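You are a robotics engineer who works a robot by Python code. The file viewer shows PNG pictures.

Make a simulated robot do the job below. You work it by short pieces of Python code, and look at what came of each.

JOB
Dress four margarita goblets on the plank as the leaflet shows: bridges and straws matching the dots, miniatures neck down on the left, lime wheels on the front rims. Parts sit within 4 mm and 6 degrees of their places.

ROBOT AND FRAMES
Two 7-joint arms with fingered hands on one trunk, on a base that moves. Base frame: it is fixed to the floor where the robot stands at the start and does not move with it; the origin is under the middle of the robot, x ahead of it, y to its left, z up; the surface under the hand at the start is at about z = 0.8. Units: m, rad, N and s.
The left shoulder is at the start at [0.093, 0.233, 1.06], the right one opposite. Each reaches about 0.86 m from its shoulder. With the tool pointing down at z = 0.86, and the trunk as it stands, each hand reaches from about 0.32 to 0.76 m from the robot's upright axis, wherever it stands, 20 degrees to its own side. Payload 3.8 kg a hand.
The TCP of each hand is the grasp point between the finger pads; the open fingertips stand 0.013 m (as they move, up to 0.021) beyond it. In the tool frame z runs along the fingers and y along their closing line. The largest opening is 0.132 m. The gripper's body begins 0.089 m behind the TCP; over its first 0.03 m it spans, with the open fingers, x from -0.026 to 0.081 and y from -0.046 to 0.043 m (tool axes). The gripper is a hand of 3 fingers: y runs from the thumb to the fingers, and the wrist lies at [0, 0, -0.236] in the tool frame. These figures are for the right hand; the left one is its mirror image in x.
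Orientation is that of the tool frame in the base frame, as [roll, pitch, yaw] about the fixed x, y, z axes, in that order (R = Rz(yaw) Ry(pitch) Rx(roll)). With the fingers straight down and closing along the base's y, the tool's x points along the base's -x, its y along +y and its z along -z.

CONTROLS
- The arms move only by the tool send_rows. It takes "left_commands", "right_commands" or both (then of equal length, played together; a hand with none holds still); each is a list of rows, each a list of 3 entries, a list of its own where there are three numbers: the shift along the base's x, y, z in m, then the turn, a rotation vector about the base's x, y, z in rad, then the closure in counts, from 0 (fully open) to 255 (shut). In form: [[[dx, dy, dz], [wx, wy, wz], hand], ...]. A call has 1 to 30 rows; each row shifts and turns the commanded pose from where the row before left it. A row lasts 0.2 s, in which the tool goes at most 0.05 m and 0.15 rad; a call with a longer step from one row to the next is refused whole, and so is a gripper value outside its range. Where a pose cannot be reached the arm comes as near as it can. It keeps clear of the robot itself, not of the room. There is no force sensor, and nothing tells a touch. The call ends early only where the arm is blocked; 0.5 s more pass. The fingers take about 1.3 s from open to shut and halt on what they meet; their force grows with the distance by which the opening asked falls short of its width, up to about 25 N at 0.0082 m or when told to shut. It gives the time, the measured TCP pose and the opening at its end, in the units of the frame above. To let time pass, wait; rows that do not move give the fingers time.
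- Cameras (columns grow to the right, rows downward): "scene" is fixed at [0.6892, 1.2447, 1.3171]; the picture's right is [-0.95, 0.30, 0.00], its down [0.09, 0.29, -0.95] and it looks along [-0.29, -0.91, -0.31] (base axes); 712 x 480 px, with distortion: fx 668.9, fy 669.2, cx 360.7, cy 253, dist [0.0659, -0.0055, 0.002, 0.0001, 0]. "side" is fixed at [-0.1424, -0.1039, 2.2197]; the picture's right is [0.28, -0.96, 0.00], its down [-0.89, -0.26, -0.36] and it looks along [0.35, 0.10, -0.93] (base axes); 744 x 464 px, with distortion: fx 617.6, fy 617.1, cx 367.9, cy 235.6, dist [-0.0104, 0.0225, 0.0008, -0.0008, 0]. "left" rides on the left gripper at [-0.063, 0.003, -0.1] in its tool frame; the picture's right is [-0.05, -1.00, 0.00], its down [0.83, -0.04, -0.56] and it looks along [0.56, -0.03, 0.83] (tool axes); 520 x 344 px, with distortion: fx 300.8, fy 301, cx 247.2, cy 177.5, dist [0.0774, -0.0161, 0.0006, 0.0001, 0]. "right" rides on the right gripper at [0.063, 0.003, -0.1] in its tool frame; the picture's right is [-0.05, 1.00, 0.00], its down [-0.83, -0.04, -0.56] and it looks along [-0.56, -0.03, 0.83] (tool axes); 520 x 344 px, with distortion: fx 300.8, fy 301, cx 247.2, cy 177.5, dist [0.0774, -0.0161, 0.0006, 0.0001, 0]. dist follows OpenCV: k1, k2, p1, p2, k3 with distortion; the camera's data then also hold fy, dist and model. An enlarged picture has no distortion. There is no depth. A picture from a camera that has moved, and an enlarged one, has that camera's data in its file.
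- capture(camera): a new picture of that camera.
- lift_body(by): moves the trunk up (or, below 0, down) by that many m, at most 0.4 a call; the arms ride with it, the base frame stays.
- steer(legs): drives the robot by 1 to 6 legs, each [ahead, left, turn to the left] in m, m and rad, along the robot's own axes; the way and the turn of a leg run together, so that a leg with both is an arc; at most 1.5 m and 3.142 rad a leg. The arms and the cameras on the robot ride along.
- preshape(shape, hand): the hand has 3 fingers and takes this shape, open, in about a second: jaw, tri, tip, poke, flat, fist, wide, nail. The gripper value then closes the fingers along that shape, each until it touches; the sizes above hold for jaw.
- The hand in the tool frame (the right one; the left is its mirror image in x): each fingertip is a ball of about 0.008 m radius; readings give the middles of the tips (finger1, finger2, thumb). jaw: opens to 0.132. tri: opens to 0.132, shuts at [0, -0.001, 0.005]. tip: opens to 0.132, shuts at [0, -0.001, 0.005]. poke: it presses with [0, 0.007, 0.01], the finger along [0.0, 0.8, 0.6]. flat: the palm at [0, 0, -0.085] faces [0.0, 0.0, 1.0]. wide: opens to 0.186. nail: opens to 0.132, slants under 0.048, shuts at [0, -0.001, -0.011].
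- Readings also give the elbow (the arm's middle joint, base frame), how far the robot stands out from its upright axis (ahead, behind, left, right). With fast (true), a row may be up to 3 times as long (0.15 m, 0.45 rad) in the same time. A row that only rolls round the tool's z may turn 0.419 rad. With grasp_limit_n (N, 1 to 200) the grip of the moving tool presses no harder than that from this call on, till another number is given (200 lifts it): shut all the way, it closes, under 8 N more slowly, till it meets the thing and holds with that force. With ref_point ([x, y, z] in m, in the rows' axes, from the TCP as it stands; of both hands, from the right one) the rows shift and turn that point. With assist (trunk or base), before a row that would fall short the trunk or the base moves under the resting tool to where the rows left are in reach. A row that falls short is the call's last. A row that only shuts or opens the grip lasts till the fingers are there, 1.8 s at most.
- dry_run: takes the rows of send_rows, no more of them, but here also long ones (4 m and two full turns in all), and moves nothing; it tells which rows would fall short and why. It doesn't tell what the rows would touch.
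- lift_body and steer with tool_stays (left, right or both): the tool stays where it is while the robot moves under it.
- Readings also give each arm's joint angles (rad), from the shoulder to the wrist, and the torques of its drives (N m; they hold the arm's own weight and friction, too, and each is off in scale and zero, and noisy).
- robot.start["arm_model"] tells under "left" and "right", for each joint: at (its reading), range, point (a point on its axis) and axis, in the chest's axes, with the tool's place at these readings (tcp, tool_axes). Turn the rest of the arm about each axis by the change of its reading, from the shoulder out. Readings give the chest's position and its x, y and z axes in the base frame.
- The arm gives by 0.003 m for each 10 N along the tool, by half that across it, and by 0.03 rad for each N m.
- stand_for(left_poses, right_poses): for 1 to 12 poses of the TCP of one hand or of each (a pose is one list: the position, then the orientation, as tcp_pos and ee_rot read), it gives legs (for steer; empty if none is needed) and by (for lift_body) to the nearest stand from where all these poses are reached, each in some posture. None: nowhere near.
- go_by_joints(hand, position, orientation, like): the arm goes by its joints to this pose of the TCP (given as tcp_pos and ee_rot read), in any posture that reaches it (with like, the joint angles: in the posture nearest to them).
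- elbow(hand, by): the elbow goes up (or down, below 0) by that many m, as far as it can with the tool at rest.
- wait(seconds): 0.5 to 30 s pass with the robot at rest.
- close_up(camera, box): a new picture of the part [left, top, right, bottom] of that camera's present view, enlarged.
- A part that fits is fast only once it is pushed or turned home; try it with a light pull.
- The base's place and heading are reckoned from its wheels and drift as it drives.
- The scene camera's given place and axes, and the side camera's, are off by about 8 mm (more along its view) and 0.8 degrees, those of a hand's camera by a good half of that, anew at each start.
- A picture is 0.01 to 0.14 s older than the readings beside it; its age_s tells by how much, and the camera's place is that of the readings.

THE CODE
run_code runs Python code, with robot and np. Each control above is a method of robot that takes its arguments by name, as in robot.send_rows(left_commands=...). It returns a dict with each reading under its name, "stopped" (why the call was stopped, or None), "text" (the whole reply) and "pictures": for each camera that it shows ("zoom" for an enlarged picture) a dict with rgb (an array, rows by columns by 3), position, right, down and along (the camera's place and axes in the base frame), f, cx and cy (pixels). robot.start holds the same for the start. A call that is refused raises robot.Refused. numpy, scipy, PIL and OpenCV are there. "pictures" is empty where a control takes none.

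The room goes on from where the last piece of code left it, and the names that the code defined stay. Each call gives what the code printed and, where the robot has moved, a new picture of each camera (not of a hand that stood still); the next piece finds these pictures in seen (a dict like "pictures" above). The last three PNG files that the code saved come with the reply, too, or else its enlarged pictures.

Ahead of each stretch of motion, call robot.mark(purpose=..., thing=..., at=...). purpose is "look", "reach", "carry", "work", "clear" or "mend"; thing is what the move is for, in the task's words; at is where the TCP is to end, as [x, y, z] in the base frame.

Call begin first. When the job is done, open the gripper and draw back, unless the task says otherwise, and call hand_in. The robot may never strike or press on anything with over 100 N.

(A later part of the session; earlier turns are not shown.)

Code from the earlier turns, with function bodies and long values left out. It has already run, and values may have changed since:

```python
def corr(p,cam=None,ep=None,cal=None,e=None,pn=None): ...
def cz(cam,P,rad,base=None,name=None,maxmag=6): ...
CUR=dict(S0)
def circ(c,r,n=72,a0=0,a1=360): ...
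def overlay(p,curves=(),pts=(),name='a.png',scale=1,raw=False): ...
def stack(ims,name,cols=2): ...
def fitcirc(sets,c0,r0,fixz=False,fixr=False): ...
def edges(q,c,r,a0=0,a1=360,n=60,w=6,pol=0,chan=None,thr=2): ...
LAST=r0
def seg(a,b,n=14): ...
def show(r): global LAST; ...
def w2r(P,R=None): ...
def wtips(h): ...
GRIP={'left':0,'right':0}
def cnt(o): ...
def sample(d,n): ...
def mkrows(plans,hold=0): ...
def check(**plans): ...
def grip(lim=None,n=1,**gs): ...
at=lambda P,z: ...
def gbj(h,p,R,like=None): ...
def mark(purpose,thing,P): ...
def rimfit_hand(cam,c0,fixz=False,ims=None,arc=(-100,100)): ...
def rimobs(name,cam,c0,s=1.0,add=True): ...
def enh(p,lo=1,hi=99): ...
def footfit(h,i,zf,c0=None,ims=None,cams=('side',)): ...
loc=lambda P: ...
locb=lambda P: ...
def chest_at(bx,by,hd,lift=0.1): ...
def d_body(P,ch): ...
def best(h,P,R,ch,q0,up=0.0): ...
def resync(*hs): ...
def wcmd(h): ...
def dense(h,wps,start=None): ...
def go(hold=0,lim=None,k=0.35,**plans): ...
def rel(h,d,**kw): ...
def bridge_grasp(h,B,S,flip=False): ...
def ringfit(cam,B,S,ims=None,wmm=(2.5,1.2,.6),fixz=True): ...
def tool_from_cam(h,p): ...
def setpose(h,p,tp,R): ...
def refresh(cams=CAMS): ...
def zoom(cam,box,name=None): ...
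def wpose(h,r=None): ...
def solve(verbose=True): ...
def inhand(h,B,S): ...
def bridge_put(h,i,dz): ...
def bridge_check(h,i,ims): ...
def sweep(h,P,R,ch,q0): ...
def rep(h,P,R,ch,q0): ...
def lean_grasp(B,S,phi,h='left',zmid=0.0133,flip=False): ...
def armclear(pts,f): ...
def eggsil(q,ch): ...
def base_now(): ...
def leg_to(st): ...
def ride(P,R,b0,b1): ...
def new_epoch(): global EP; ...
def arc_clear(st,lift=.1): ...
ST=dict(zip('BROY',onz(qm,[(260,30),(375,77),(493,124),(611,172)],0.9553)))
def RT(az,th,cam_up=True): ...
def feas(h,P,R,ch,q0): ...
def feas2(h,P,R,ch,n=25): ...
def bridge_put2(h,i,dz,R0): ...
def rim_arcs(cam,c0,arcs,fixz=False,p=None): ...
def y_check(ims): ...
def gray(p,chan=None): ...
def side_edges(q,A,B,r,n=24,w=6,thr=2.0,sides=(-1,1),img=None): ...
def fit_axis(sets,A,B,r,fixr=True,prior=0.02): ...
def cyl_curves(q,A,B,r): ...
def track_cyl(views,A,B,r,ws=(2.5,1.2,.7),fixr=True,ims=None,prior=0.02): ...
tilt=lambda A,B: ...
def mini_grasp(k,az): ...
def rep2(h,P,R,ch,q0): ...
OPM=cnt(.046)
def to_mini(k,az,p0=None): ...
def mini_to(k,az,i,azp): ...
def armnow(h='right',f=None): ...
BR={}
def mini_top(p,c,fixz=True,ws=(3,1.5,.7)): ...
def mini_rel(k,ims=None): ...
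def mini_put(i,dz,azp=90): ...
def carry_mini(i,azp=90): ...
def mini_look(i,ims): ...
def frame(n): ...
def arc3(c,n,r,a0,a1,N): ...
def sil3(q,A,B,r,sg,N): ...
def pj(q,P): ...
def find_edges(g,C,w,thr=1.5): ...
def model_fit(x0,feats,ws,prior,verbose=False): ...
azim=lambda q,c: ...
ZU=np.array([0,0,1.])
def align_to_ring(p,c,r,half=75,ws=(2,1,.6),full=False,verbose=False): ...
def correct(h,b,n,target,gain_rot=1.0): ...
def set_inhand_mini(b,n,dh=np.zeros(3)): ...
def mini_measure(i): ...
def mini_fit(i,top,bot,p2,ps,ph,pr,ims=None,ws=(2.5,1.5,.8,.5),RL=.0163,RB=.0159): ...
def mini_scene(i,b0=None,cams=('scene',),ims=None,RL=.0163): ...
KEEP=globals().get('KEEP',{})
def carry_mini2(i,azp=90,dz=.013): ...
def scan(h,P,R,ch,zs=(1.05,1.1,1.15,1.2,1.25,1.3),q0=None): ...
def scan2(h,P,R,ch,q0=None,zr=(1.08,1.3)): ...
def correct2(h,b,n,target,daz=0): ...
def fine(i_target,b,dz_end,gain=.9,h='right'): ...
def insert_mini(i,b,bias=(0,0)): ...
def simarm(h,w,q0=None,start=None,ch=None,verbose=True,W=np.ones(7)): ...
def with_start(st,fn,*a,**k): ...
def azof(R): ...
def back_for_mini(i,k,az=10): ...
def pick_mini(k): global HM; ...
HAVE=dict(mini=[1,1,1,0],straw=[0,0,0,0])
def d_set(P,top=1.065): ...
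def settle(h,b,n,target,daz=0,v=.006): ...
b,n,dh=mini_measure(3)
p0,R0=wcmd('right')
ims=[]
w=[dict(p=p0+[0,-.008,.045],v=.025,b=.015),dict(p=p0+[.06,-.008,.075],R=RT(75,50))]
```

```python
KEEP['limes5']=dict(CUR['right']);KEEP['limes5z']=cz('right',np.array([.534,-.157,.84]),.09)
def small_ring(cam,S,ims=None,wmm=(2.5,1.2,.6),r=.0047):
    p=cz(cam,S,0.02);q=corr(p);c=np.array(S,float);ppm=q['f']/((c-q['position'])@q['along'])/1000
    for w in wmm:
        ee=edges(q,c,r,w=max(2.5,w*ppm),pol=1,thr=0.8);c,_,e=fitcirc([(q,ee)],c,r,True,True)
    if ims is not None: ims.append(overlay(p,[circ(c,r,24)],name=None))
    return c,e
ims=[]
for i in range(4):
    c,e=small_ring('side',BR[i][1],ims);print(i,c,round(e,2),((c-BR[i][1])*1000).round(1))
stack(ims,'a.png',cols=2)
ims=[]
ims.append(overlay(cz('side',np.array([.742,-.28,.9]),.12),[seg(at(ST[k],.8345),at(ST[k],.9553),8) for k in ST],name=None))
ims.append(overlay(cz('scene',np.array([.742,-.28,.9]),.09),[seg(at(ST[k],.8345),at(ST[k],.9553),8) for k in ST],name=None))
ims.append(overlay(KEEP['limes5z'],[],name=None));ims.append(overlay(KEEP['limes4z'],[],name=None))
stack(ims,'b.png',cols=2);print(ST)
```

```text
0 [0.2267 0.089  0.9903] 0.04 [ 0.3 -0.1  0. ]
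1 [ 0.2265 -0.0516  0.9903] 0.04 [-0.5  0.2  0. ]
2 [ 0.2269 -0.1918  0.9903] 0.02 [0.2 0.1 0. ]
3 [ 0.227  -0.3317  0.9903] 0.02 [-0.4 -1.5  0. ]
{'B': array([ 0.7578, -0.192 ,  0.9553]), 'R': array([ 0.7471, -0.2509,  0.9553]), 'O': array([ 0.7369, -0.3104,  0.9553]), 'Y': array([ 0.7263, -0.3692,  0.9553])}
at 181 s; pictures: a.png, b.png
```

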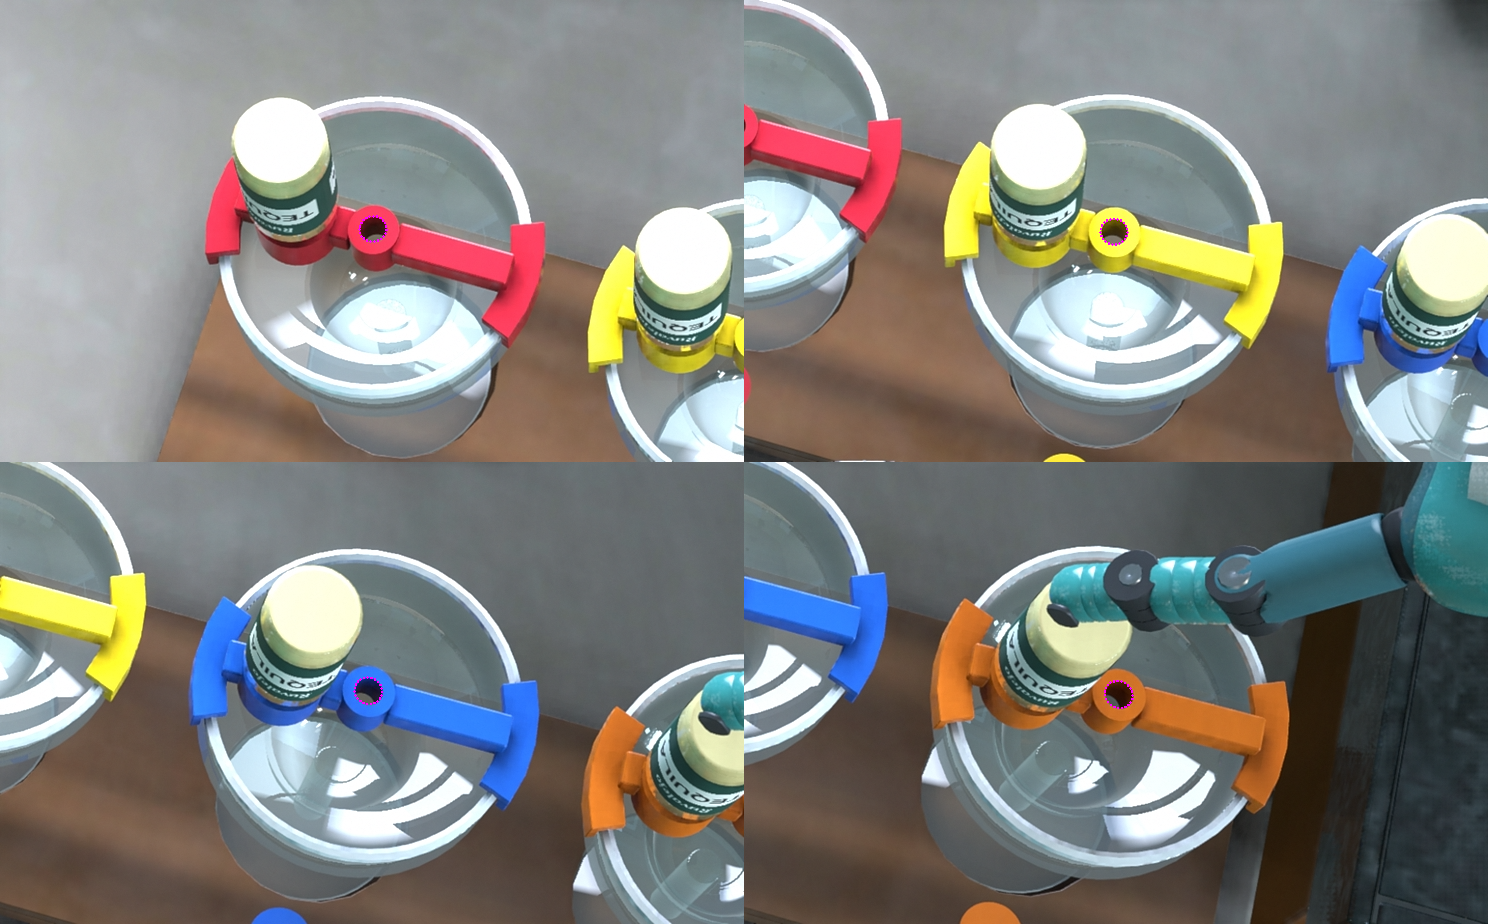

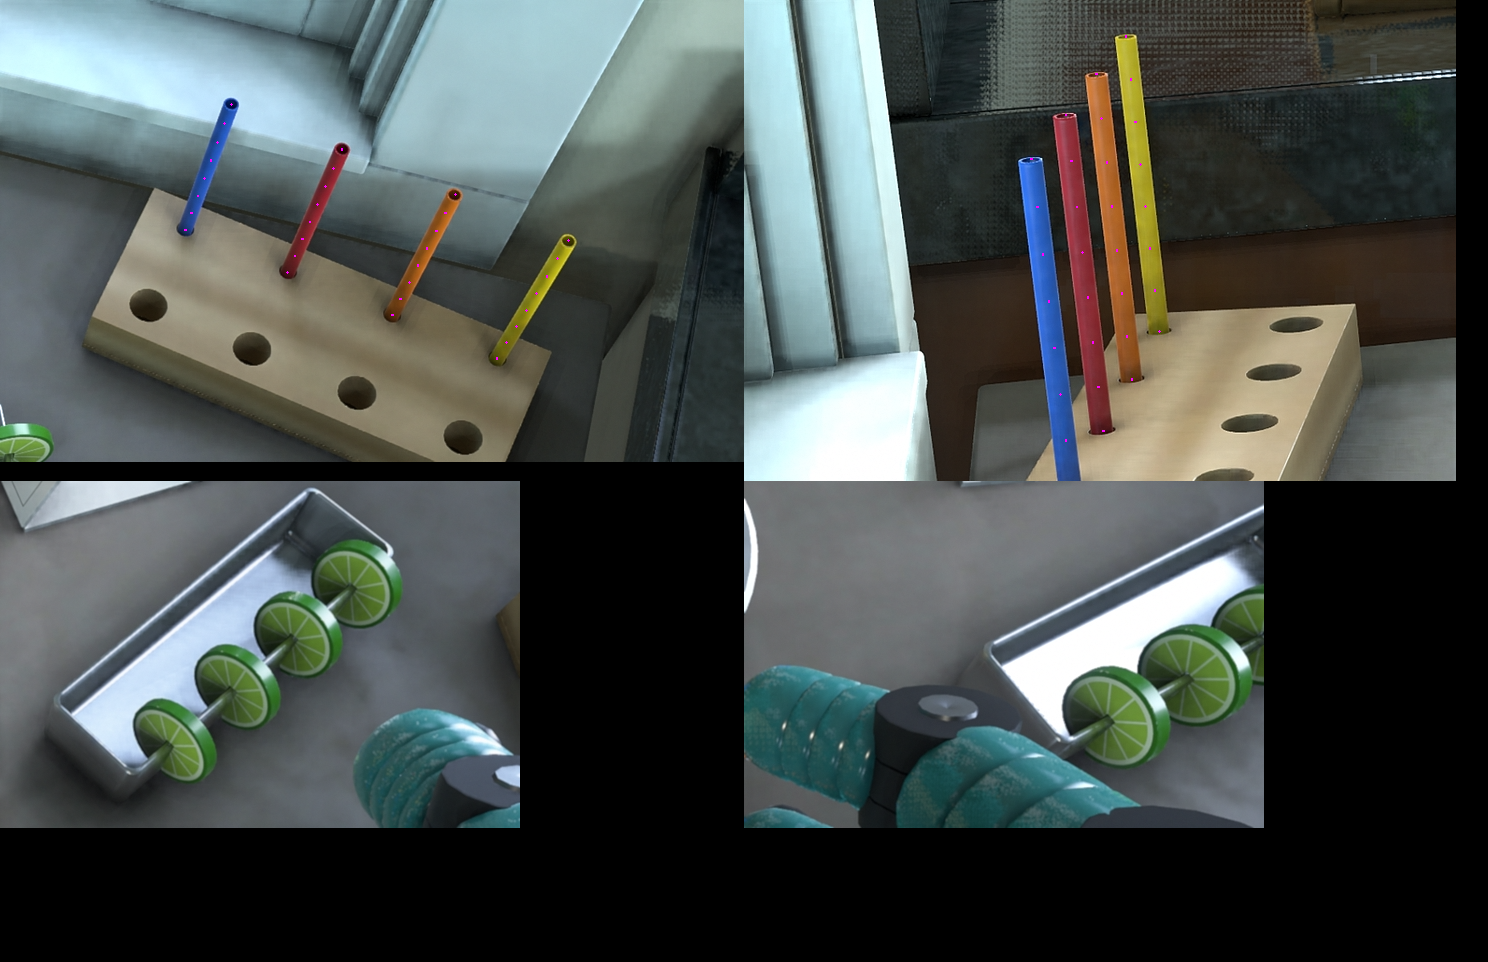

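```python
for i in range(4):
    c,e=small_ring('side',BR[i][1]);d=c-BR[i][1];BR[i]=(BR[i][0]+d,c)
SI=dict(R=0,Y=1,B=2,O=3);LS=.148;PD=.011
def straw_grasp(k,az,th):
    R=RT(az,th);return ST[k]-[0,0,PD]-.005*R[:,2],R
def straw_put0(i,dz,az,th):
    R=RT(az,th);return BR[i][1]+[0,0,dz+LS-PD]-.005*R[:,2],R
def to_straw(k,az,th,i=None):
    p0,R0=wcmd('right');P,R=straw_grasp(k,az,th);z=R[:,2];w=[]
    if i is not None:
        u=R0[:,2].copy();u[2]=0;u/=np.linalg.norm(u)
        w=[dict(p=at(p0-.012*u,1.095),b=.02,v=.025),dict(p=[.42,(p0[1]+P[1])/2+(.04 if i==0 else .01 if i==1 else 0),1.11],R=RT(azof(R0)-35,th),b=.08)]
    return w+[dict(p=P-z*.10+[0,0,.02],R=R,b=.05),dict(p=P-z*.035,b=.02,v=.03)]
def carry_straw0(k,azp,th,dz=.012):
    i=SI[k];T,R=straw_put0(i,dz,azp,th);p0=wcmd('right')[0]+[0,0,.04]
    w=[dict(p=p0,v=.014,b=.008),dict(p=p0+[-.09,0,.09],b=.05),dict(p=[.41,(T[1]+p0[1])/2+(.10 if i==0 else .06 if i==1 else -.01),T[2]+.01],R=RT(azp-35,th),b=.08)]
    return w+[dict(p=T+[0,0,.01],R=R,b=.008),dict(p=T,v=.01)]
AZS={0:90,1:104,2:100,3:88}
for th,az in((45,5),(45,-10),(40,0)):
    print('=== tilt',th,'az',az);q=None;st=wcmd('right');prev=None
    for k in 'YORB':
        i=SI[k];print('to',k);q,st=simarm('right',with_start(st,to_straw,k,az,th,prev)+[dict(p=straw_grasp(k,az,th)[0])],q,st)
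        q,st=simarm('right',with_start(st,carry_straw0,k,AZS[i],th)+[dict(p=straw_put0(i,-.09,AZS[i],th)[0])],q,st);prev=i
```

```text
=== tilt 45 az 5
to Y
 rows 17 maxerr 0.0000 max q4 2.17 min margins [0.93 0.28 0.88 0.35 1.14 0.88 0.42] clear set 0.088 leaf 0.339
  elbow z [1.24 1.25 1.26 1.26 1.26 1.25 1.23 1.2  1.19] end q [ 1.68  1.14 -1.65  1.01 -1.55  0.54 -1.17] el [ 0.267 -0.442  1.186]
 rows 29 maxerr 0.0000 max q4 2.42 min margins [0.89 0.88 0.9  0.1  1.15 1.08 0.82] clear set 0.091 leaf 0.340
  elbow z [1.19 1.2  1.23 1.26 1.27 1.27 1.27 1.28 1.28 1.28 1.29 1.29 1.28 1.26 1.26] end q [ 1.88  1.48 -1.45  2.42 -0.93  0.68 -2.18] el [ 0.196 -0.505  1.257]
to O
 rows 23 maxerr 0.0000 max q4 2.41 min margins [1.02 0.89 0.86 0.1  1.05 1.16 0.77] clear set 0.077 leaf 0.280
  elbow z [1.26 1.27 1.27 1.27 1.27 1.27 1.26 1.26 1.26 1.24 1.2  1.19] end q [ 1.73  1.03 -1.68  1.   -1.66  0.57 -1.01] el [ 0.285 -0.411  1.187]
 rows 26 maxerr 0.0000 max q4 2.23 min margins [0.78 0.19 0.69 0.28 1.09 0.51 0.12] clear set 0.081 leaf 0.281
  elbow z [1.19 1.21 1.24 1.27 1.27 1.27 1.26 1.25 1.24 1.22 1.22 1.22 1.22] end q [ 2.1   2.38 -1.87  2.23 -0.68  1.26 -2.89] el [-0.073 -0.579  1.217]
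to R
 rows 20 maxerr 0.0000 max q4 2.22 min margins [0.83 0.18 0.72 0.29 1.02 0.62 0.13] clear set 0.068 leaf 0.220
  elbow z [1.22 1.22 1.24 1.25 1.27 1.27 1.27 1.26 1.23 1.19] end q [ 1.79  0.9  -1.74  0.94 -1.69  0.59 -0.9 ] el [ 0.302 -0.37   1.188]
 rows 29 maxerr 0.0000 max q4 2.34 min margins [0.69 1.26 0.81 0.17 1.05 1.17 1.72] clear set 0.072 leaf 0.222
  elbow z [1.19 1.21 1.24 1.28 1.29 1.3  1.31 1.32 1.33 1.33 1.33 1.33 1.32 1.3  1.29] end q [ 2.1   0.98 -1.55  2.34 -1.74  0.55 -1.  ] el [ 0.28  -0.365  1.288]
to B
 rows 22 maxerr 0.0000 max q4 2.34 min margins [0.78 1.15 0.81 0.17 0.99 1.21 1.81] clear set 0.059 leaf 0.162
  elbow z [1.29 1.31 1.31 1.31 1.31 1.3  1.29 1.27 1.25 1.22 1.18] end q [ 1.79  0.75 -1.7   0.8  -1.71  0.64 -0.87] el [ 0.314 -0.322  1.177]
 rows 28 maxerr 0.0000 max q4 2.41 min margins [0.85 0.57 0.83 0.1  1.02 0.82 0.29] clear set 0.062 leaf 0.164
  elbow z [1.18 1.2  1.24 1.28 1.29 1.29 1.28 1.28 1.27 1.27 1.27 1.26 1.26 1.26] end q [ 1.93  1.98 -1.65  2.41 -0.65  0.93 -2.71] el [ 0.048 -0.573  1.258]
=== tilt 45 az -10
to Y
 rows 19 maxerr 0.0000 max q4 2.17 min margins [0.93 0.28 0.95 0.34 0.85 0.88 0.42] clear set 0.079 leaf 0.295
  elbow z [1.24 1.25 1.26 1.26 1.26 1.25 1.24 1.22 1.19 1.18] end q [ 1.67  1.09 -1.57  1.05 -1.95  0.73 -0.65] el [ 0.276 -0.429  1.18 ]
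 rows 31 maxerr 0.0000 max q4 2.41 min margins [0.99 0.88 1.   0.1  0.9  0.99 0.86] clear set 0.082 leaf 0.297
  elbow z [1.18 1.2  1.22 1.25 1.26 1.26 1.27 1.27 1.27 1.27 1.28 1.28 1.28 1.27 1.25 1.24] end q [ 1.78  1.47 -1.33  2.41 -0.97  0.72 -2.14] el [ 0.198 -0.508  1.243]
to O
 rows 25 maxerr 0.0000 max q4 2.41 min margins [1.1  0.89 0.99 0.11 0.81 0.99 0.81] clear set 0.065 leaf 0.236
  elbow z [1.25 1.26 1.26 1.26 1.26 1.26 1.26 1.26 1.25 1.24 1.22 1.19 1.18] end q [ 1.71  0.97 -1.57  1.   -2.    0.79 -0.57] el [ 0.294 -0.393  1.176]
 rows 28 maxerr 0.0000 max q4 2.23 min margins [0.9  0.2  0.77 0.28 0.87 0.54 0.07] clear set 0.068 leaf 0.238
  elbow z [1.18 1.19 1.22 1.25 1.26 1.27 1.27 1.26 1.26 1.25 1.24 1.23 1.23 1.23] end q [ 1.98  2.37 -1.8   2.23 -0.63  1.23 -2.93] el [-0.072 -0.577  1.232]
to R
 rows 22 maxerr 0.0000 max q4 2.22 min margins [0.95 0.19 0.8  0.29 0.82 0.65 0.09] clear set 0.057 leaf 0.177
  elbow z [1.23 1.23 1.25 1.26 1.26 1.26 1.26 1.26 1.24 1.21 1.18] end q [ 1.76  0.82 -1.62  0.9  -1.98  0.82 -0.52] el [ 0.309 -0.346  1.175]
 rows 29 maxerr 0.0000 max q4 2.34 min margins [0.83 1.23 0.95 0.17 0.87 0.89 1.76] clear set 0.061 leaf 0.179
  elbow z [1.18 1.19 1.22 1.26 1.28 1.28 1.29 1.3  1.3  1.31 1.31 1.3  1.29 1.27 1.25] end q [ 1.97  0.96 -1.39  2.34 -1.74  0.67 -1.04] el [ 0.29  -0.37   1.254]
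to B
 rows 23 maxerr 0.0000 max q4 2.34 min margins [0.92 1.04 0.97 0.17 0.81 0.91 1.83] clear set 0.048 leaf 0.119
  elbow z [1.26 1.28 1.28 1.28 1.28 1.27 1.27 1.26 1.24 1.22 1.18 1.16] end q [ 1.77  0.64 -1.57  0.71 -1.98  0.86 -0.56] el [ 0.318 -0.289  1.162]
 rows 30 maxerr 0.0000 max q4 2.41 min margins [0.98 0.56 0.99 0.1  0.85 0.82 0.28] clear set 0.052 leaf 0.122
  elbow z [1.17 1.18 1.22 1.26 1.27 1.27 1.27 1.27 1.27 1.27 1.27 1.27 1.27 1.26 1.26] end q [ 1.75  1.98 -1.47  2.41 -0.62  0.92 -2.73] el [ 0.048 -0.573  1.261]
=== tilt 40 az 0
to Y
 rows 18 maxerr 0.0000 max q4 2.16 min margins [0.93 0.28 0.92 0.35 1.19 0.88 0.42] clear set 0.081 leaf 0.324
  elbow z [1.24 1.25 1.26 1.26 1.26 1.26 1.24 1.22 1.19] end q [ 1.7   1.08 -1.62  0.92 -1.55  0.69 -1.13] el [ 0.278 -0.424  1.185]
 rows 29 maxerr 0.0000 max q4 2.41 min margins [0.87 0.93 0.93 0.1  1.19 0.98 0.95] clear set 0.084 leaf 0.326
  elbow z [1.19 1.2  1.24 1.26 1.27 1.27 1.28 1.28 1.28 1.29 1.29 1.3  1.29 1.27 1.26] end q [ 1.91  1.43 -1.41  2.41 -1.01  0.77 -2.05] el [ 0.206 -0.494  1.261]
to O
 rows 24 maxerr 0.0000 max q4 2.40 min margins [0.99 0.93 0.89 0.11 1.13 1.07 0.89] clear set 0.070 leaf 0.266
  elbow z [1.26 1.28 1.27 1.27 1.27 1.27 1.27 1.26 1.26 1.25 1.22 1.19] end q [ 1.74  0.97 -1.64  0.89 -1.62  0.72 -1.01] el [ 0.294 -0.39   1.185]
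 rows 27 maxerr 0.0000 max q4 2.26 min margins [0.79 0.21 0.77 0.25 1.14 0.49 0.2 ] clear set 0.074 leaf 0.268
  elbow z [1.19 1.2  1.24 1.27 1.27 1.27 1.27 1.26 1.25 1.24 1.23 1.23 1.22 1.22] end q [ 2.07  2.36 -1.8   2.26 -0.74  1.27 -2.8 ] el [-0.068 -0.579  1.224]
to R
 rows 21 maxerr 0.0000 max q4 2.25 min margins [0.85 0.2  0.79 0.26 1.13 0.6  0.21] clear set 0.064 leaf 0.207
  elbow z [1.22 1.23 1.24 1.26 1.27 1.27 1.27 1.27 1.24 1.2  1.18] end q [ 1.79  0.82 -1.7   0.8  -1.61  0.74 -0.94] el [ 0.309 -0.345  1.184]
 rows 29 maxerr 0.0000 max q4 2.30 min margins [0.71 1.23 0.83 0.21 1.13 1.05 1.71] clear set 0.067 leaf 0.210
  elbow z [1.19 1.2  1.24 1.28 1.29 1.3  1.31 1.32 1.33 1.33 1.33 1.33 1.32 1.3  1.29] end q [ 2.12  0.94 -1.5   2.3  -1.61  0.66 -1.08] el [ 0.283 -0.352  1.291]
to B
 rows 22 maxerr 0.0000 max q4 2.30 min margins [0.79 1.04 0.84 0.21 1.12 1.08 1.78] clear set 0.054 leaf 0.150
  elbow z [1.3  1.31 1.31 1.31 1.31 1.3  1.29 1.28 1.25 1.22 1.18] end q [ 1.8   0.64 -1.66  0.61 -1.61  0.78 -0.96] el [ 0.318 -0.288  1.171]
 rows 29 maxerr 0.0000 max q4 2.43 min margins [0.84 0.6  0.84 0.08 1.13 0.77 0.42] clear set 0.058 leaf 0.154
  elbow z [1.18 1.19 1.23 1.28 1.29 1.29 1.29 1.28 1.28 1.28 1.27 1.27 1.27 1.26 1.26] end q [ 1.93  1.95 -1.58  2.43 -0.73  0.97 -2.58] el [ 0.057 -0.571  1.261]
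at 181 s; pictures: 1025_zoom.png, 1026_zoom.png, 1027_zoom.png
```

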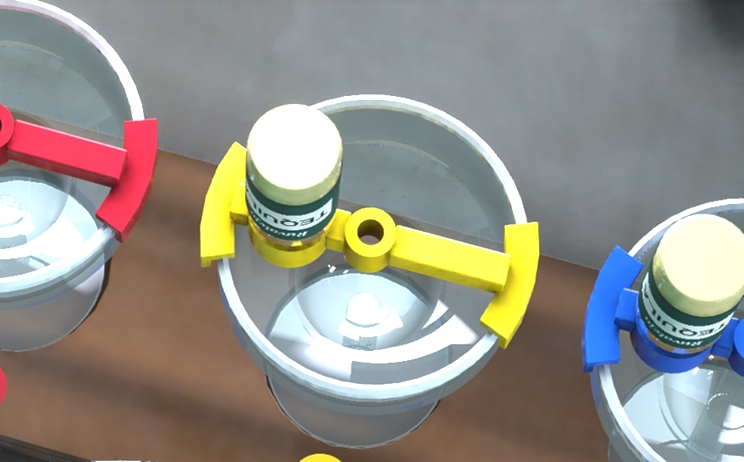

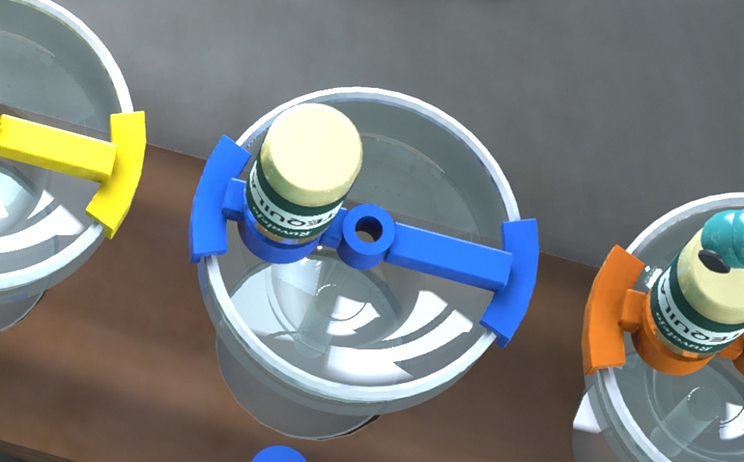

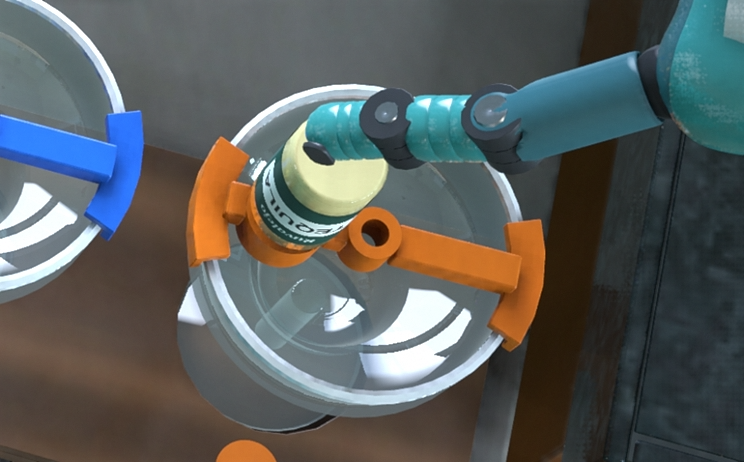

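```python
THS=45;AZK=5;OPS=cnt(.028)
w=to_straw('Y',AZK,THS);w[0]['g']=OPS
if check(right=w):
    mark('reach','yellow straw',straw_grasp('Y',AZK,THS)[0])
    go(right=w);print(LAST['right_fingertips'],armnow())
    refresh();ims=[overlay(cz('right',ST['Y']-[0,0,.01],.05),[seg(at(ST['Y'],.8345),ST['Y'],20),circ(ST['Y'],.004,16)],name=None),overlay(cz('scene',ST['Y'],.06),[],name=None),overlay(cz('side',ST['Y'],.07),[],name=None)];stack(ims,'a.png')
```

```text
16 rows: every row is in reach
stopped None t 184.4 base [-0.0842, -0.0393, 0.109] chest [-0.0748, -0.0382, 1.1527] 15.6
left [0.2209, 0.3798, 1.0405] [3.137, 0.0, 1.909] open 0.0211 q [1.529, 1.909, -1.031, 2.143, -1.201, 1.587, -2.257] el [-0.0503, 0.5075, 1.2614]
right [0.6951, -0.3752, 0.9729] [3.141, -0.789, 0.085] open 0.0283 q [1.751, 1.253, -1.686, 1.19, -1.641, 0.565, -1.047] el [0.2486, -0.4651, 1.2084]
  err right [ 1.3 -1.3  0.3] [-0.01 -0.21  0.04] n 16
[[0.0121, 0.0226, 0.004], [-0.0112, 0.0221, 0.0053], [0.0001, -0.0233, 0.0043]] 0.11
at 184 s; pictures: scene, right, side, a.png
```

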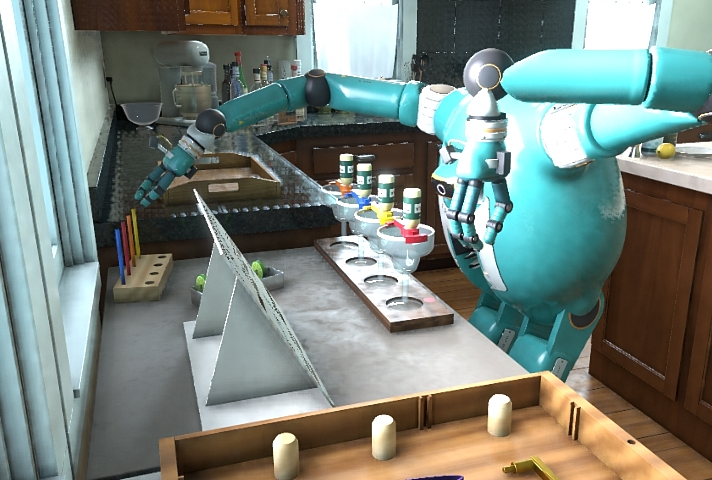

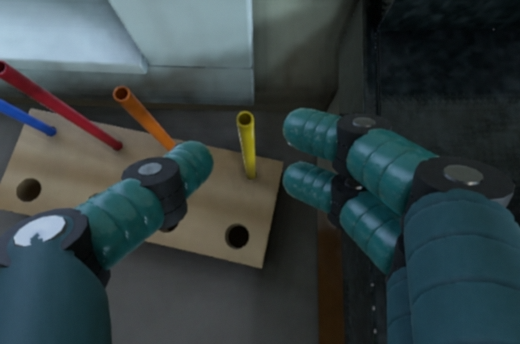

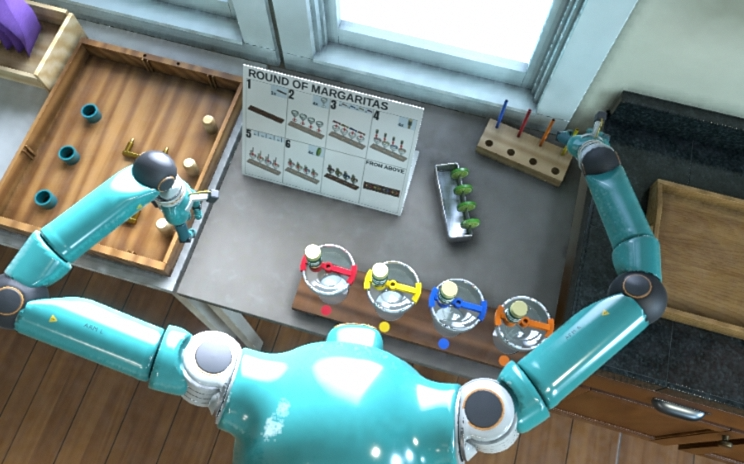

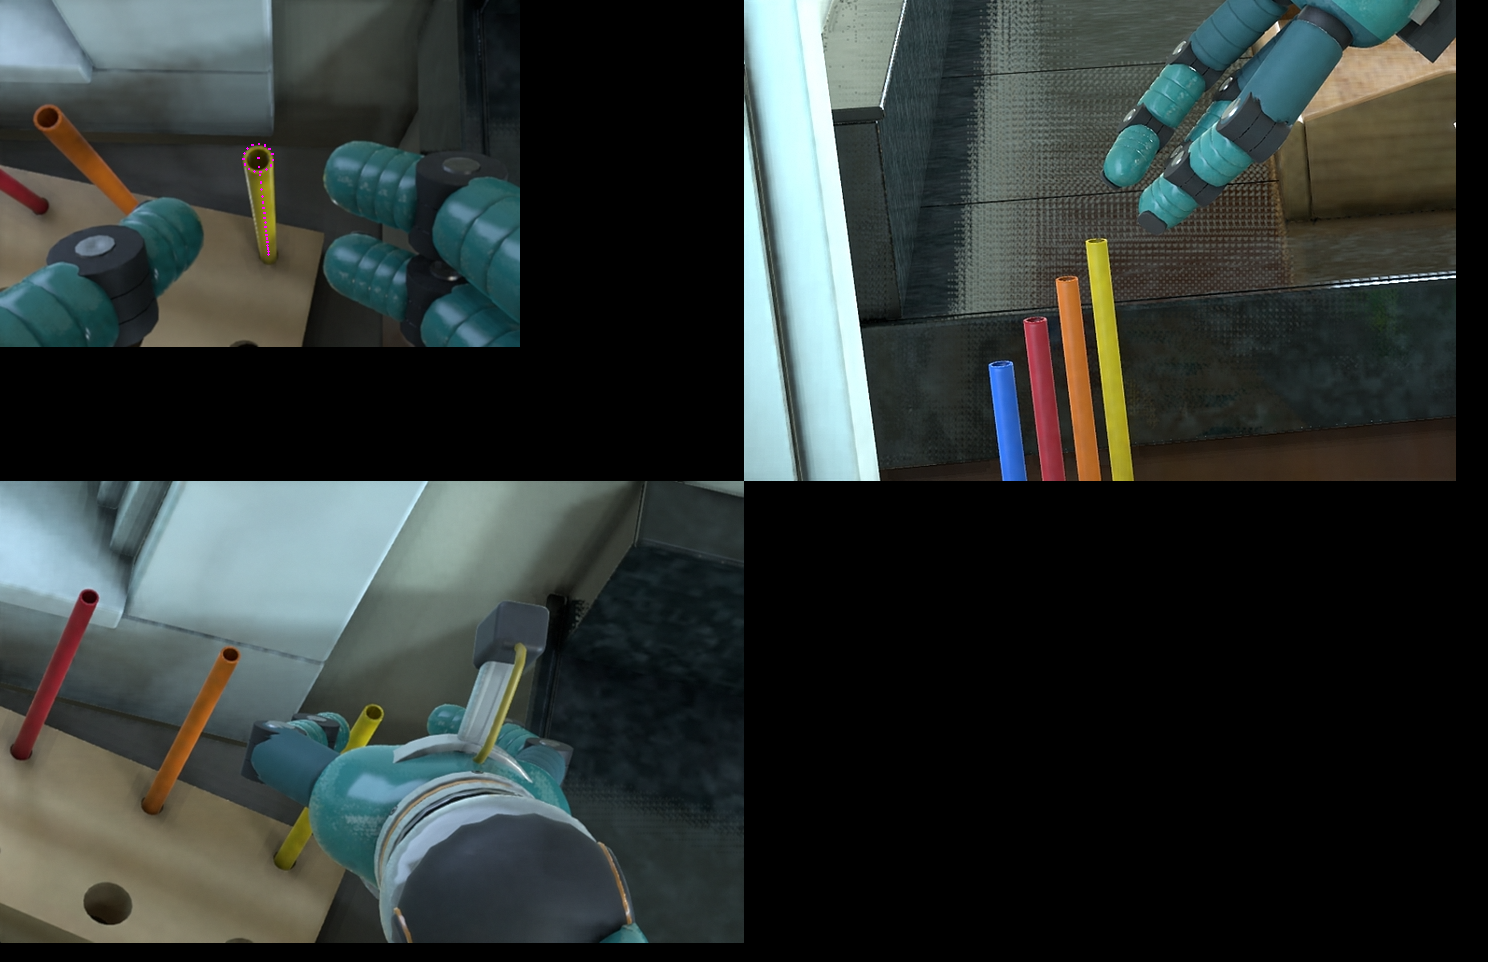

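```python
PD=.018
def zrel(th): return 1.064+max((.039-.095*np.cos(np.radians(th)))/np.sin(np.radians(th)),-.002)   # pinch height at release
def put_low(i,az,th):
    T,R=straw_put0(i,0,az,th);T=T.copy();T[2]=zrel(th)-.005*R[2,2];return T
for th,az,AZ in((65,8,{0:96,1:100,2:92,3:80}),(70,8,{0:98,1:100,2:90,3:75})):
    print('=== tilt',th,'az',az,'release pinch z',zrel(th));q=None;st=wcmd('right');prev=None
    for k in 'YORB':
        i=SI[k];print('to',k);w=with_start(st,to_straw,k,az,th,prev)
        q,st=simarm('right',(w[1:] if prev is None else w)+[dict(p=straw_grasp(k,az,th)[0],R=RT(az,th))],q,st)
        q,st=simarm('right',with_start(st,carry_straw0,k,AZ[i],th)+[dict(p=put_low(i,AZ[i],th))],q,st);prev=i
```

```text
=== tilt 65 az 8 release pinch z 1.0627325113148123
to Y
 rows 7 maxerr 0.0000 max q4 1.26 min margins [1.23 1.29 0.86 1.18 0.25 1.46 1.98] clear set 0.088 leaf 0.350
  elbow z [1.21 1.19 1.15 1.13] end q [ 1.37  1.23 -1.34  1.23 -2.61  0.27 -0.35] el [ 0.234 -0.486  1.133]
 rows 27 maxerr 0.0000 max q4 2.46 min margins [1.19 0.73 1.05 0.06 0.28 1.41 0.26] clear set 0.067 leaf 0.355
  elbow z [1.14 1.16 1.19 1.22 1.24 1.25 1.26 1.26 1.26 1.26 1.26 1.25 1.24 1.23] end q [ 1.6   1.62 -1.34  2.46 -0.47  0.46 -2.74] el [ 0.157 -0.541  1.228]
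to O
 rows 21 maxerr 0.0000 max q4 2.45 min margins [1.12 0.74 0.83 0.06 0.13 1.4  0.26] clear set 0.069 leaf 0.295
  elbow z [1.23 1.24 1.25 1.25 1.25 1.25 1.22 1.19 1.16 1.14 1.13] end q [ 1.42  1.13 -1.36  1.24 -2.69  0.38 -0.27] el [ 0.255 -0.459  1.128]
 rows 25 maxerr 0.0036 max q4 2.18 min margins [0.71 0.02 0.49 0.34 0.2  0.69 0.02] clear set 0.072 leaf 0.296
  elbow z [1.14 1.15 1.18 1.21 1.24 1.26 1.25 1.22 1.2  1.19 1.19 1.18 1.17] end q [ 2.26  2.55 -2.08  2.17 -0.49  1.25 -2.98] el [-0.11  -0.572  1.169]
to R
 rows 19 maxerr 0.0025 max q4 2.23 min margins [0.73 0.02 0.53 0.28 0.09 0.72 0.02] clear set 0.048 leaf 0.235
  elbow z [1.17 1.18 1.21 1.24 1.25 1.23 1.19 1.16 1.14 1.13] end q [ 1.51  1.01 -1.44  1.2  -2.74  0.46 -0.16] el [ 0.278 -0.423  1.131]
 rows 28 maxerr 0.0000 max q4 2.38 min margins [0.79 1.13 0.97 0.13 0.15 1.24 1.49] clear set 0.053 leaf 0.236
  elbow z [1.14 1.16 1.18 1.21 1.23 1.24 1.25 1.27 1.28 1.3  1.3  1.29 1.29 1.25] end q [ 1.9   1.11 -1.53  2.38 -1.94  0.2  -1.09] el [ 0.273 -0.418  1.24 ]
to B
 rows 21 maxerr 0.0000 max q4 2.39 min margins [0.63 1.18 0.62 0.13 0.1  1.17 1.81] clear set 0.019 leaf 0.175
  elbow z [1.26 1.29 1.27 1.25 1.23 1.21 1.19 1.16 1.14 1.12 1.11] end q [ 1.51  0.87 -1.35  1.12 -2.72  0.54 -0.25] el [ 0.295 -0.383  1.113]
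 rows 25 maxerr 0.0000 max q4 2.41 min margins [0.63 0.37 0.34 0.1  0.17 1.06 0.02] clear set 0.025 leaf 0.176
  elbow z [1.12 1.14 1.16 1.19 1.22 1.25 1.26 1.26 1.26 1.25 1.25 1.23 1.21] end q [ 2.34  2.19 -2.22  2.41 -0.43  0.87 -2.98] el [-0.007 -0.586  1.213]
=== tilt 70 az 8 release pinch z 1.0709257608712714
to Y
 rows 7 maxerr 0.0000 max q4 1.29 min margins [1.23 1.28 0.85 1.18 0.02 1.46 1.99] clear set 0.084 leaf 0.350
  elbow z [1.21 1.19 1.13 1.1 ] end q [ 1.18  1.19 -1.08  1.24 -2.84  0.28 -0.3 ] el [ 0.223 -0.492  1.097]
 rows 26 maxerr 0.0000 max q4 2.45 min margins [1.35 0.71 1.17 0.07 0.05 1.45 0.13] clear set 0.055 leaf 0.355
  elbow z [1.11 1.13 1.16 1.2  1.23 1.25 1.25 1.25 1.25 1.24 1.24 1.23 1.21] end q [ 1.4   1.62 -1.16  2.45 -0.36  0.47 -2.87] el [ 0.152 -0.548  1.21 ]
to O
 rows 21 maxerr 0.0000 max q4 2.44 min margins [0.87 0.74 0.29 0.07 2.15 1.4  0.09] clear set 0.063 leaf 0.295
  elbow z [1.21 1.23 1.24 1.24 1.24 1.25 1.27 1.26 1.25 1.21 1.19] end q [ 1.79  1.07 -2.12  1.25 -0.31 -0.42 -2.19] el [ 0.278 -0.423  1.194]
 rows 24 maxerr 0.0189 max q4 2.25 min margins [0.36 0.02 0.02 0.27 2.45 0.79 0.02] clear set 0.090 leaf 0.296
  elbow z [1.2  1.22 1.27 1.31 1.3  1.29 1.29 1.27 1.23 1.22 1.2  1.18] end q [ 2.21  2.55 -2.06  2.18 -0.41  1.19 -2.98] el [-0.114 -0.571  1.176]
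to R
 rows 19 maxerr 0.1100 max q4 2.32 min margins [0.02 0.02 0.54 0.2  2.31 0.8  0.02] clear set 0.088 leaf 0.300
  elbow z [1.18 1.2  1.22 1.25 1.26 1.29 1.27 1.25 1.25 1.25] end q [-1.13  2.55  0.96  1.48 -0.03 -0.35 -2.46] el [ 0.215 -0.451  1.247]
 rows 27 maxerr 0.1050 max q4 2.29 min margins [0.02 0.02 1.04 0.23 2.51 1.42 0.02] clear set 0.062 leaf 0.290
  elbow z [1.25 1.25 1.25 1.26 1.27 1.29 1.3  1.31 1.32 1.31 1.29 1.28 1.26 1.26] end q [-1.13  2.55  1.46  2.29 -0.07  0.11 -2.98] el [ 0.216 -0.444  1.259]
to B
 rows 21 maxerr 0.1456 max q4 2.28 min margins [0.02 0.02 1.06 0.24 2.68 1.44 0.02] clear set 0.066 leaf 0.277
  elbow z [1.26 1.26 1.28 1.29 1.29 1.28 1.26 1.25 1.25 1.25 1.25] end q [-1.13  2.55  1.03  1.62 -0.02 -0.52 -2.5 ] el [ 0.216 -0.45   1.248]
 rows 25 maxerr 0.1413 max q4 2.42 min margins [0.02 0.02 0.2  0.1  2.43 1.1  0.02] clear set 0.095 leaf 0.276
  elbow z [1.25 1.25 1.25 1.25 1.27 1.29 1.3  1.29 1.27 1.25 1.24 1.21 1.19] end q [ 2.48  2.28 -2.37  2.41 -0.43  0.87 -2.98] el [-0.022 -0.588  1.187]
at 184 s; pictures: none, as the robot has not moved
```

```python
PD=.017
for th,az,AZ in((60,8,{0:94,1:103,2:97,3:86}),(57,8,{0:94,1:103,2:98,3:86})):
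    print('=== tilt',th,'az',az,'release pinch z',zrel(th));q=None;st=wcmd('right');prev=None
    for k in 'YORB':
        i=SI[k];print('to',k);w=with_start(st,to_straw,k,az,th,prev)
        q,st=simarm('right',(w[1:] if prev is None else w)+[dict(p=straw_grasp(k,az,th)[0],R=RT(az,th))],q,st)
        q,st=simarm('right',with_start(st,carry_straw0,k,AZ[i],th)+[dict(p=put_low(i,AZ[i],th))],q,st);prev=i
def straw_top(k,ims=None):
    p=cz('right',ST[k],.02);q=corr(p);c=ST[k].copy();ppm=q['f']/((c-q['position'])@q['along'])/1000
    a=np.degrees(np.arctan2(*(c-q['position'])[[1,0]]))
    for w in(2.2,1.0,.45):
        ee=edges(q,c,.004,a-100,a+100,w=max(2.5,w*ppm),pol=-1,thr=1.0);c,_,e=fitcirc([(q,ee)],c,.004,True,True)
    if ims is not None: ims.append(overlay(p,[circ(c,.004,20),seg(at(c,.8345),c,12)],name=None))
    print('straw top',k,c,round(e,2),((c-ST[k])*1000).round(1));return c
ims=[];straw_top('Y',ims);stack(ims,'a.png')
```

```text
=== tilt 60 az 8 release pinch z 1.062
to Y
 rows 6 maxerr 0.0000 max q4 1.23 min margins [1.23 1.3  0.86 1.16 0.59 1.46 1.98] clear set 0.092 leaf 0.350
  elbow z [1.21 1.19 1.17] end q [ 1.53  1.23 -1.56  1.2  -2.28  0.26 -0.56] el [ 0.244 -0.476  1.162]
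 rows 27 maxerr 0.0000 max q4 2.42 min margins [1.08 0.76 0.94 0.09 0.62 1.31 0.38] clear set 0.087 leaf 0.354
  elbow z [1.17 1.19 1.21 1.24 1.25 1.26 1.26 1.26 1.26 1.26 1.27 1.26 1.25 1.24] end q [ 1.73  1.59 -1.4   2.42 -0.56  0.55 -2.62] el [ 0.168 -0.531  1.239]
to O
 rows 21 maxerr 0.0000 max q4 2.42 min margins [1.11 0.78 0.86 0.1  0.37 1.37 0.37] clear set 0.076 leaf 0.294
  elbow z [1.24 1.25 1.25 1.25 1.25 1.25 1.24 1.22 1.19 1.17 1.16] end q [ 1.57  1.13 -1.57  1.2  -2.42  0.36 -0.39] el [ 0.265 -0.448  1.159]
 rows 25 maxerr 0.0000 max q4 2.14 min margins [0.69 0.09 0.51 0.37 0.48 0.61 0.02] clear set 0.080 leaf 0.295
  elbow z [1.17 1.18 1.21 1.24 1.26 1.26 1.25 1.23 1.21 1.2  1.2  1.2  1.18] end q [ 2.27  2.47 -2.05  2.14 -0.52  1.32 -2.98] el [-0.089 -0.578  1.179]
to R
 rows 19 maxerr 0.0000 max q4 2.14 min margins [0.68 0.09 0.54 0.38 0.31 0.63 0.04] clear set 0.064 leaf 0.234
  elbow z [1.18 1.19 1.21 1.24 1.26 1.26 1.23 1.21 1.18 1.17] end q [ 1.68  1.01 -1.7   1.16 -2.49  0.41 -0.2 ] el [ 0.288 -0.408  1.168]
 rows 28 maxerr 0.0000 max q4 2.39 min margins [0.65 1.15 0.82 0.12 0.41 1.31 1.57] clear set 0.069 leaf 0.235
  elbow z [1.18 1.19 1.22 1.25 1.27 1.28 1.29 1.3  1.32 1.33 1.32 1.32 1.32 1.28] end q [ 2.05  1.1  -1.62  2.39 -1.98  0.24 -0.95] el [ 0.27  -0.404  1.273]
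to B
 rows 21 maxerr 0.0000 max q4 2.39 min margins [0.64 1.19 0.71 0.12 0.32 1.25 1.69] clear set 0.046 leaf 0.174
  elbow z [1.29 1.33 1.31 1.29 1.28 1.26 1.24 1.22 1.2  1.17 1.16] end q [ 1.69  0.87 -1.65  1.08 -2.46  0.48 -0.24] el [ 0.304 -0.367  1.156]
 rows 26 maxerr 0.0000 max q4 2.38 min margins [0.79 0.45 0.55 0.14 0.43 0.96 0.02] clear set 0.050 leaf 0.175
  elbow z [1.16 1.18 1.21 1.24 1.26 1.27 1.27 1.26 1.26 1.25 1.25 1.25 1.24] end q [ 2.18  2.09 -2.01  2.38 -0.41  0.91 -2.98] el [ 0.017 -0.582  1.238]
=== tilt 57 az 8 release pinch z 1.062
to Y
 rows 5 maxerr 0.0000 max q4 1.21 min margins [1.23 1.31 0.86 1.14 0.82 1.46 1.98] clear set 0.094 leaf 0.350
  elbow z [1.21 1.19 1.17] end q [ 1.6   1.22 -1.66  1.17 -2.04  0.27 -0.73] el [ 0.25  -0.468  1.175]
 rows 27 maxerr 0.0000 max q4 2.42 min margins [1.02 0.78 0.88 0.09 0.8  1.28 0.48] clear set 0.097 leaf 0.353
  elbow z [1.18 1.2  1.22 1.25 1.26 1.26 1.26 1.27 1.27 1.27 1.27 1.27 1.26 1.25] end q [ 1.79  1.58 -1.43  2.42 -0.63  0.57 -2.52] el [ 0.171 -0.527  1.247]
to O
 rows 21 maxerr 0.0000 max q4 2.42 min margins [1.08 0.79 0.87 0.1  0.53 1.34 0.46] clear set 0.079 leaf 0.293
  elbow z [1.25 1.26 1.26 1.26 1.26 1.25 1.25 1.23 1.21 1.18 1.17] end q [ 1.64  1.12 -1.66  1.17 -2.22  0.35 -0.52] el [ 0.27  -0.44   1.172]
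 rows 25 maxerr 0.0000 max q4 2.16 min margins [0.75 0.12 0.6  0.35 0.67 0.59 0.02] clear set 0.083 leaf 0.294
  elbow z [1.18 1.2  1.22 1.25 1.26 1.26 1.25 1.23 1.21 1.2  1.2  1.2  1.2 ] end q [ 2.18  2.45 -1.97  2.16 -0.52  1.3  -2.98] el [-0.088 -0.578  1.197]
to R
 rows 19 maxerr 0.0000 max q4 2.15 min margins [0.78 0.12 0.63 0.36 0.48 0.65 0.04] clear set 0.065 leaf 0.233
  elbow z [1.2  1.21 1.22 1.25 1.26 1.26 1.24 1.21 1.18 1.17] end q [ 1.7   1.   -1.7   1.13 -2.29  0.42 -0.39] el [ 0.29  -0.403  1.172]
 rows 28 maxerr 0.0000 max q4 2.38 min margins [0.75 1.16 0.84 0.14 0.6  1.29 1.6 ] clear set 0.069 leaf 0.234
  elbow z [1.18 1.2  1.22 1.25 1.27 1.28 1.29 1.3  1.31 1.31 1.31 1.31 1.3  1.28] end q [ 2.05  1.08 -1.57  2.38 -1.81  0.31 -1.08] el [ 0.271 -0.399  1.275]
to B
 rows 21 maxerr 0.0000 max q4 2.38 min margins [0.82 1.21 0.91 0.13 0.46 1.25 1.67] clear set 0.048 leaf 0.173
  elbow z [1.28 1.3  1.3  1.29 1.28 1.26 1.24 1.22 1.2  1.17 1.16] end q [ 1.7   0.86 -1.65  1.04 -2.29  0.49 -0.4 ] el [ 0.305 -0.362  1.16 ]
 rows 26 maxerr 0.0000 max q4 2.38 min margins [0.9  0.48 0.83 0.13 0.59 0.94 0.04] clear set 0.052 leaf 0.175
  elbow z [1.17 1.18 1.21 1.25 1.26 1.27 1.27 1.26 1.26 1.26 1.25 1.25 1.25] end q [ 1.94  2.07 -1.74  2.38 -0.4   0.92 -2.96] el [ 0.023 -0.578  1.252]
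straw top Y [ 0.7258 -0.3691  0.9553] 0.02 [-0.5  0.1  0. ]
at 184 s; pictures: a.png
```

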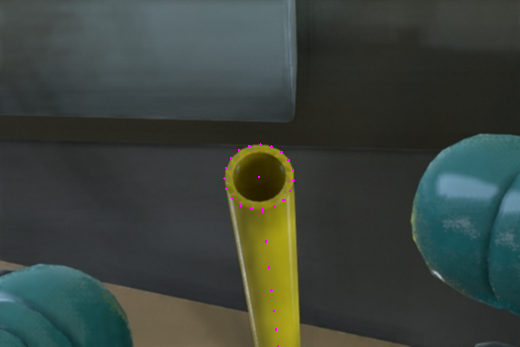

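```python
THS=60;AZK=8;AZS={0:96,1:103,2:97,3:86};OPS=cnt(.02)
ST['Y']=np.array([.726,-.3691,.9553])
def straw_rel(k,ims=None):
    c=straw_top(k,ims);pp,Rm=wpose('right');mid=pp+.0047*Rm[:,2];u=Rm[:,2]*[1,1,0];u/=np.linalg.norm(u);l=np.cross(u,ZU)
    d=c-mid;print('straw-mid fwd %.1f right %.1f up %.1f'%(d@u*1000,d@l*1000,d[2]*1000));return c,mid
P,R=straw_grasp('Y',AZK,THS)
go(right=[dict(p=P-.012*R[:,2],R=R,g=OPS,b=.005),dict(p=P,v=.008)])
refresh();ims=[];c,mid=straw_rel('Y',ims);ims.append(overlay(cz('scene',ST['Y']-[0,0,.02],.05),[],name=None));stack(ims,'a.png');print(LAST['right_fingertips'])
```

```text
stopped None t 186.1 base [-0.0842, -0.0393, 0.109] chest [-0.0751, -0.0384, 1.154] 15.4
left [0.2209, 0.3796, 1.0404] [3.137, 0.0, 1.909] open 0.0211 q [1.524, 1.904, -1.037, 2.142, -1.204, 1.583, -2.257] el [-0.0482, 0.5097, 1.2646]
right [0.7164, -0.3714, 0.9433] [3.141, -1.048, 0.132] open 0.0197 q [1.552, 1.225, -1.607, 1.197, -2.311, 0.255, -0.494] el [0.2476, -0.4726, 1.1647]
  err right [-1.   0.6  2.5] [-0.01 -0.05 -0.27] n 6
straw top Y [ 0.7259 -0.369   0.9553] 0.02 [-0.1  0.1  0. ]
straw-mid fwd 0.7 right 0.4 up 14.2
[[0.0123, 0.0185, 0.0043], [-0.0124, 0.0181, 0.0056], [-0.0004, -0.0194, 0.0042]]
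at 186 s; pictures: scene, right, side, a.png
```

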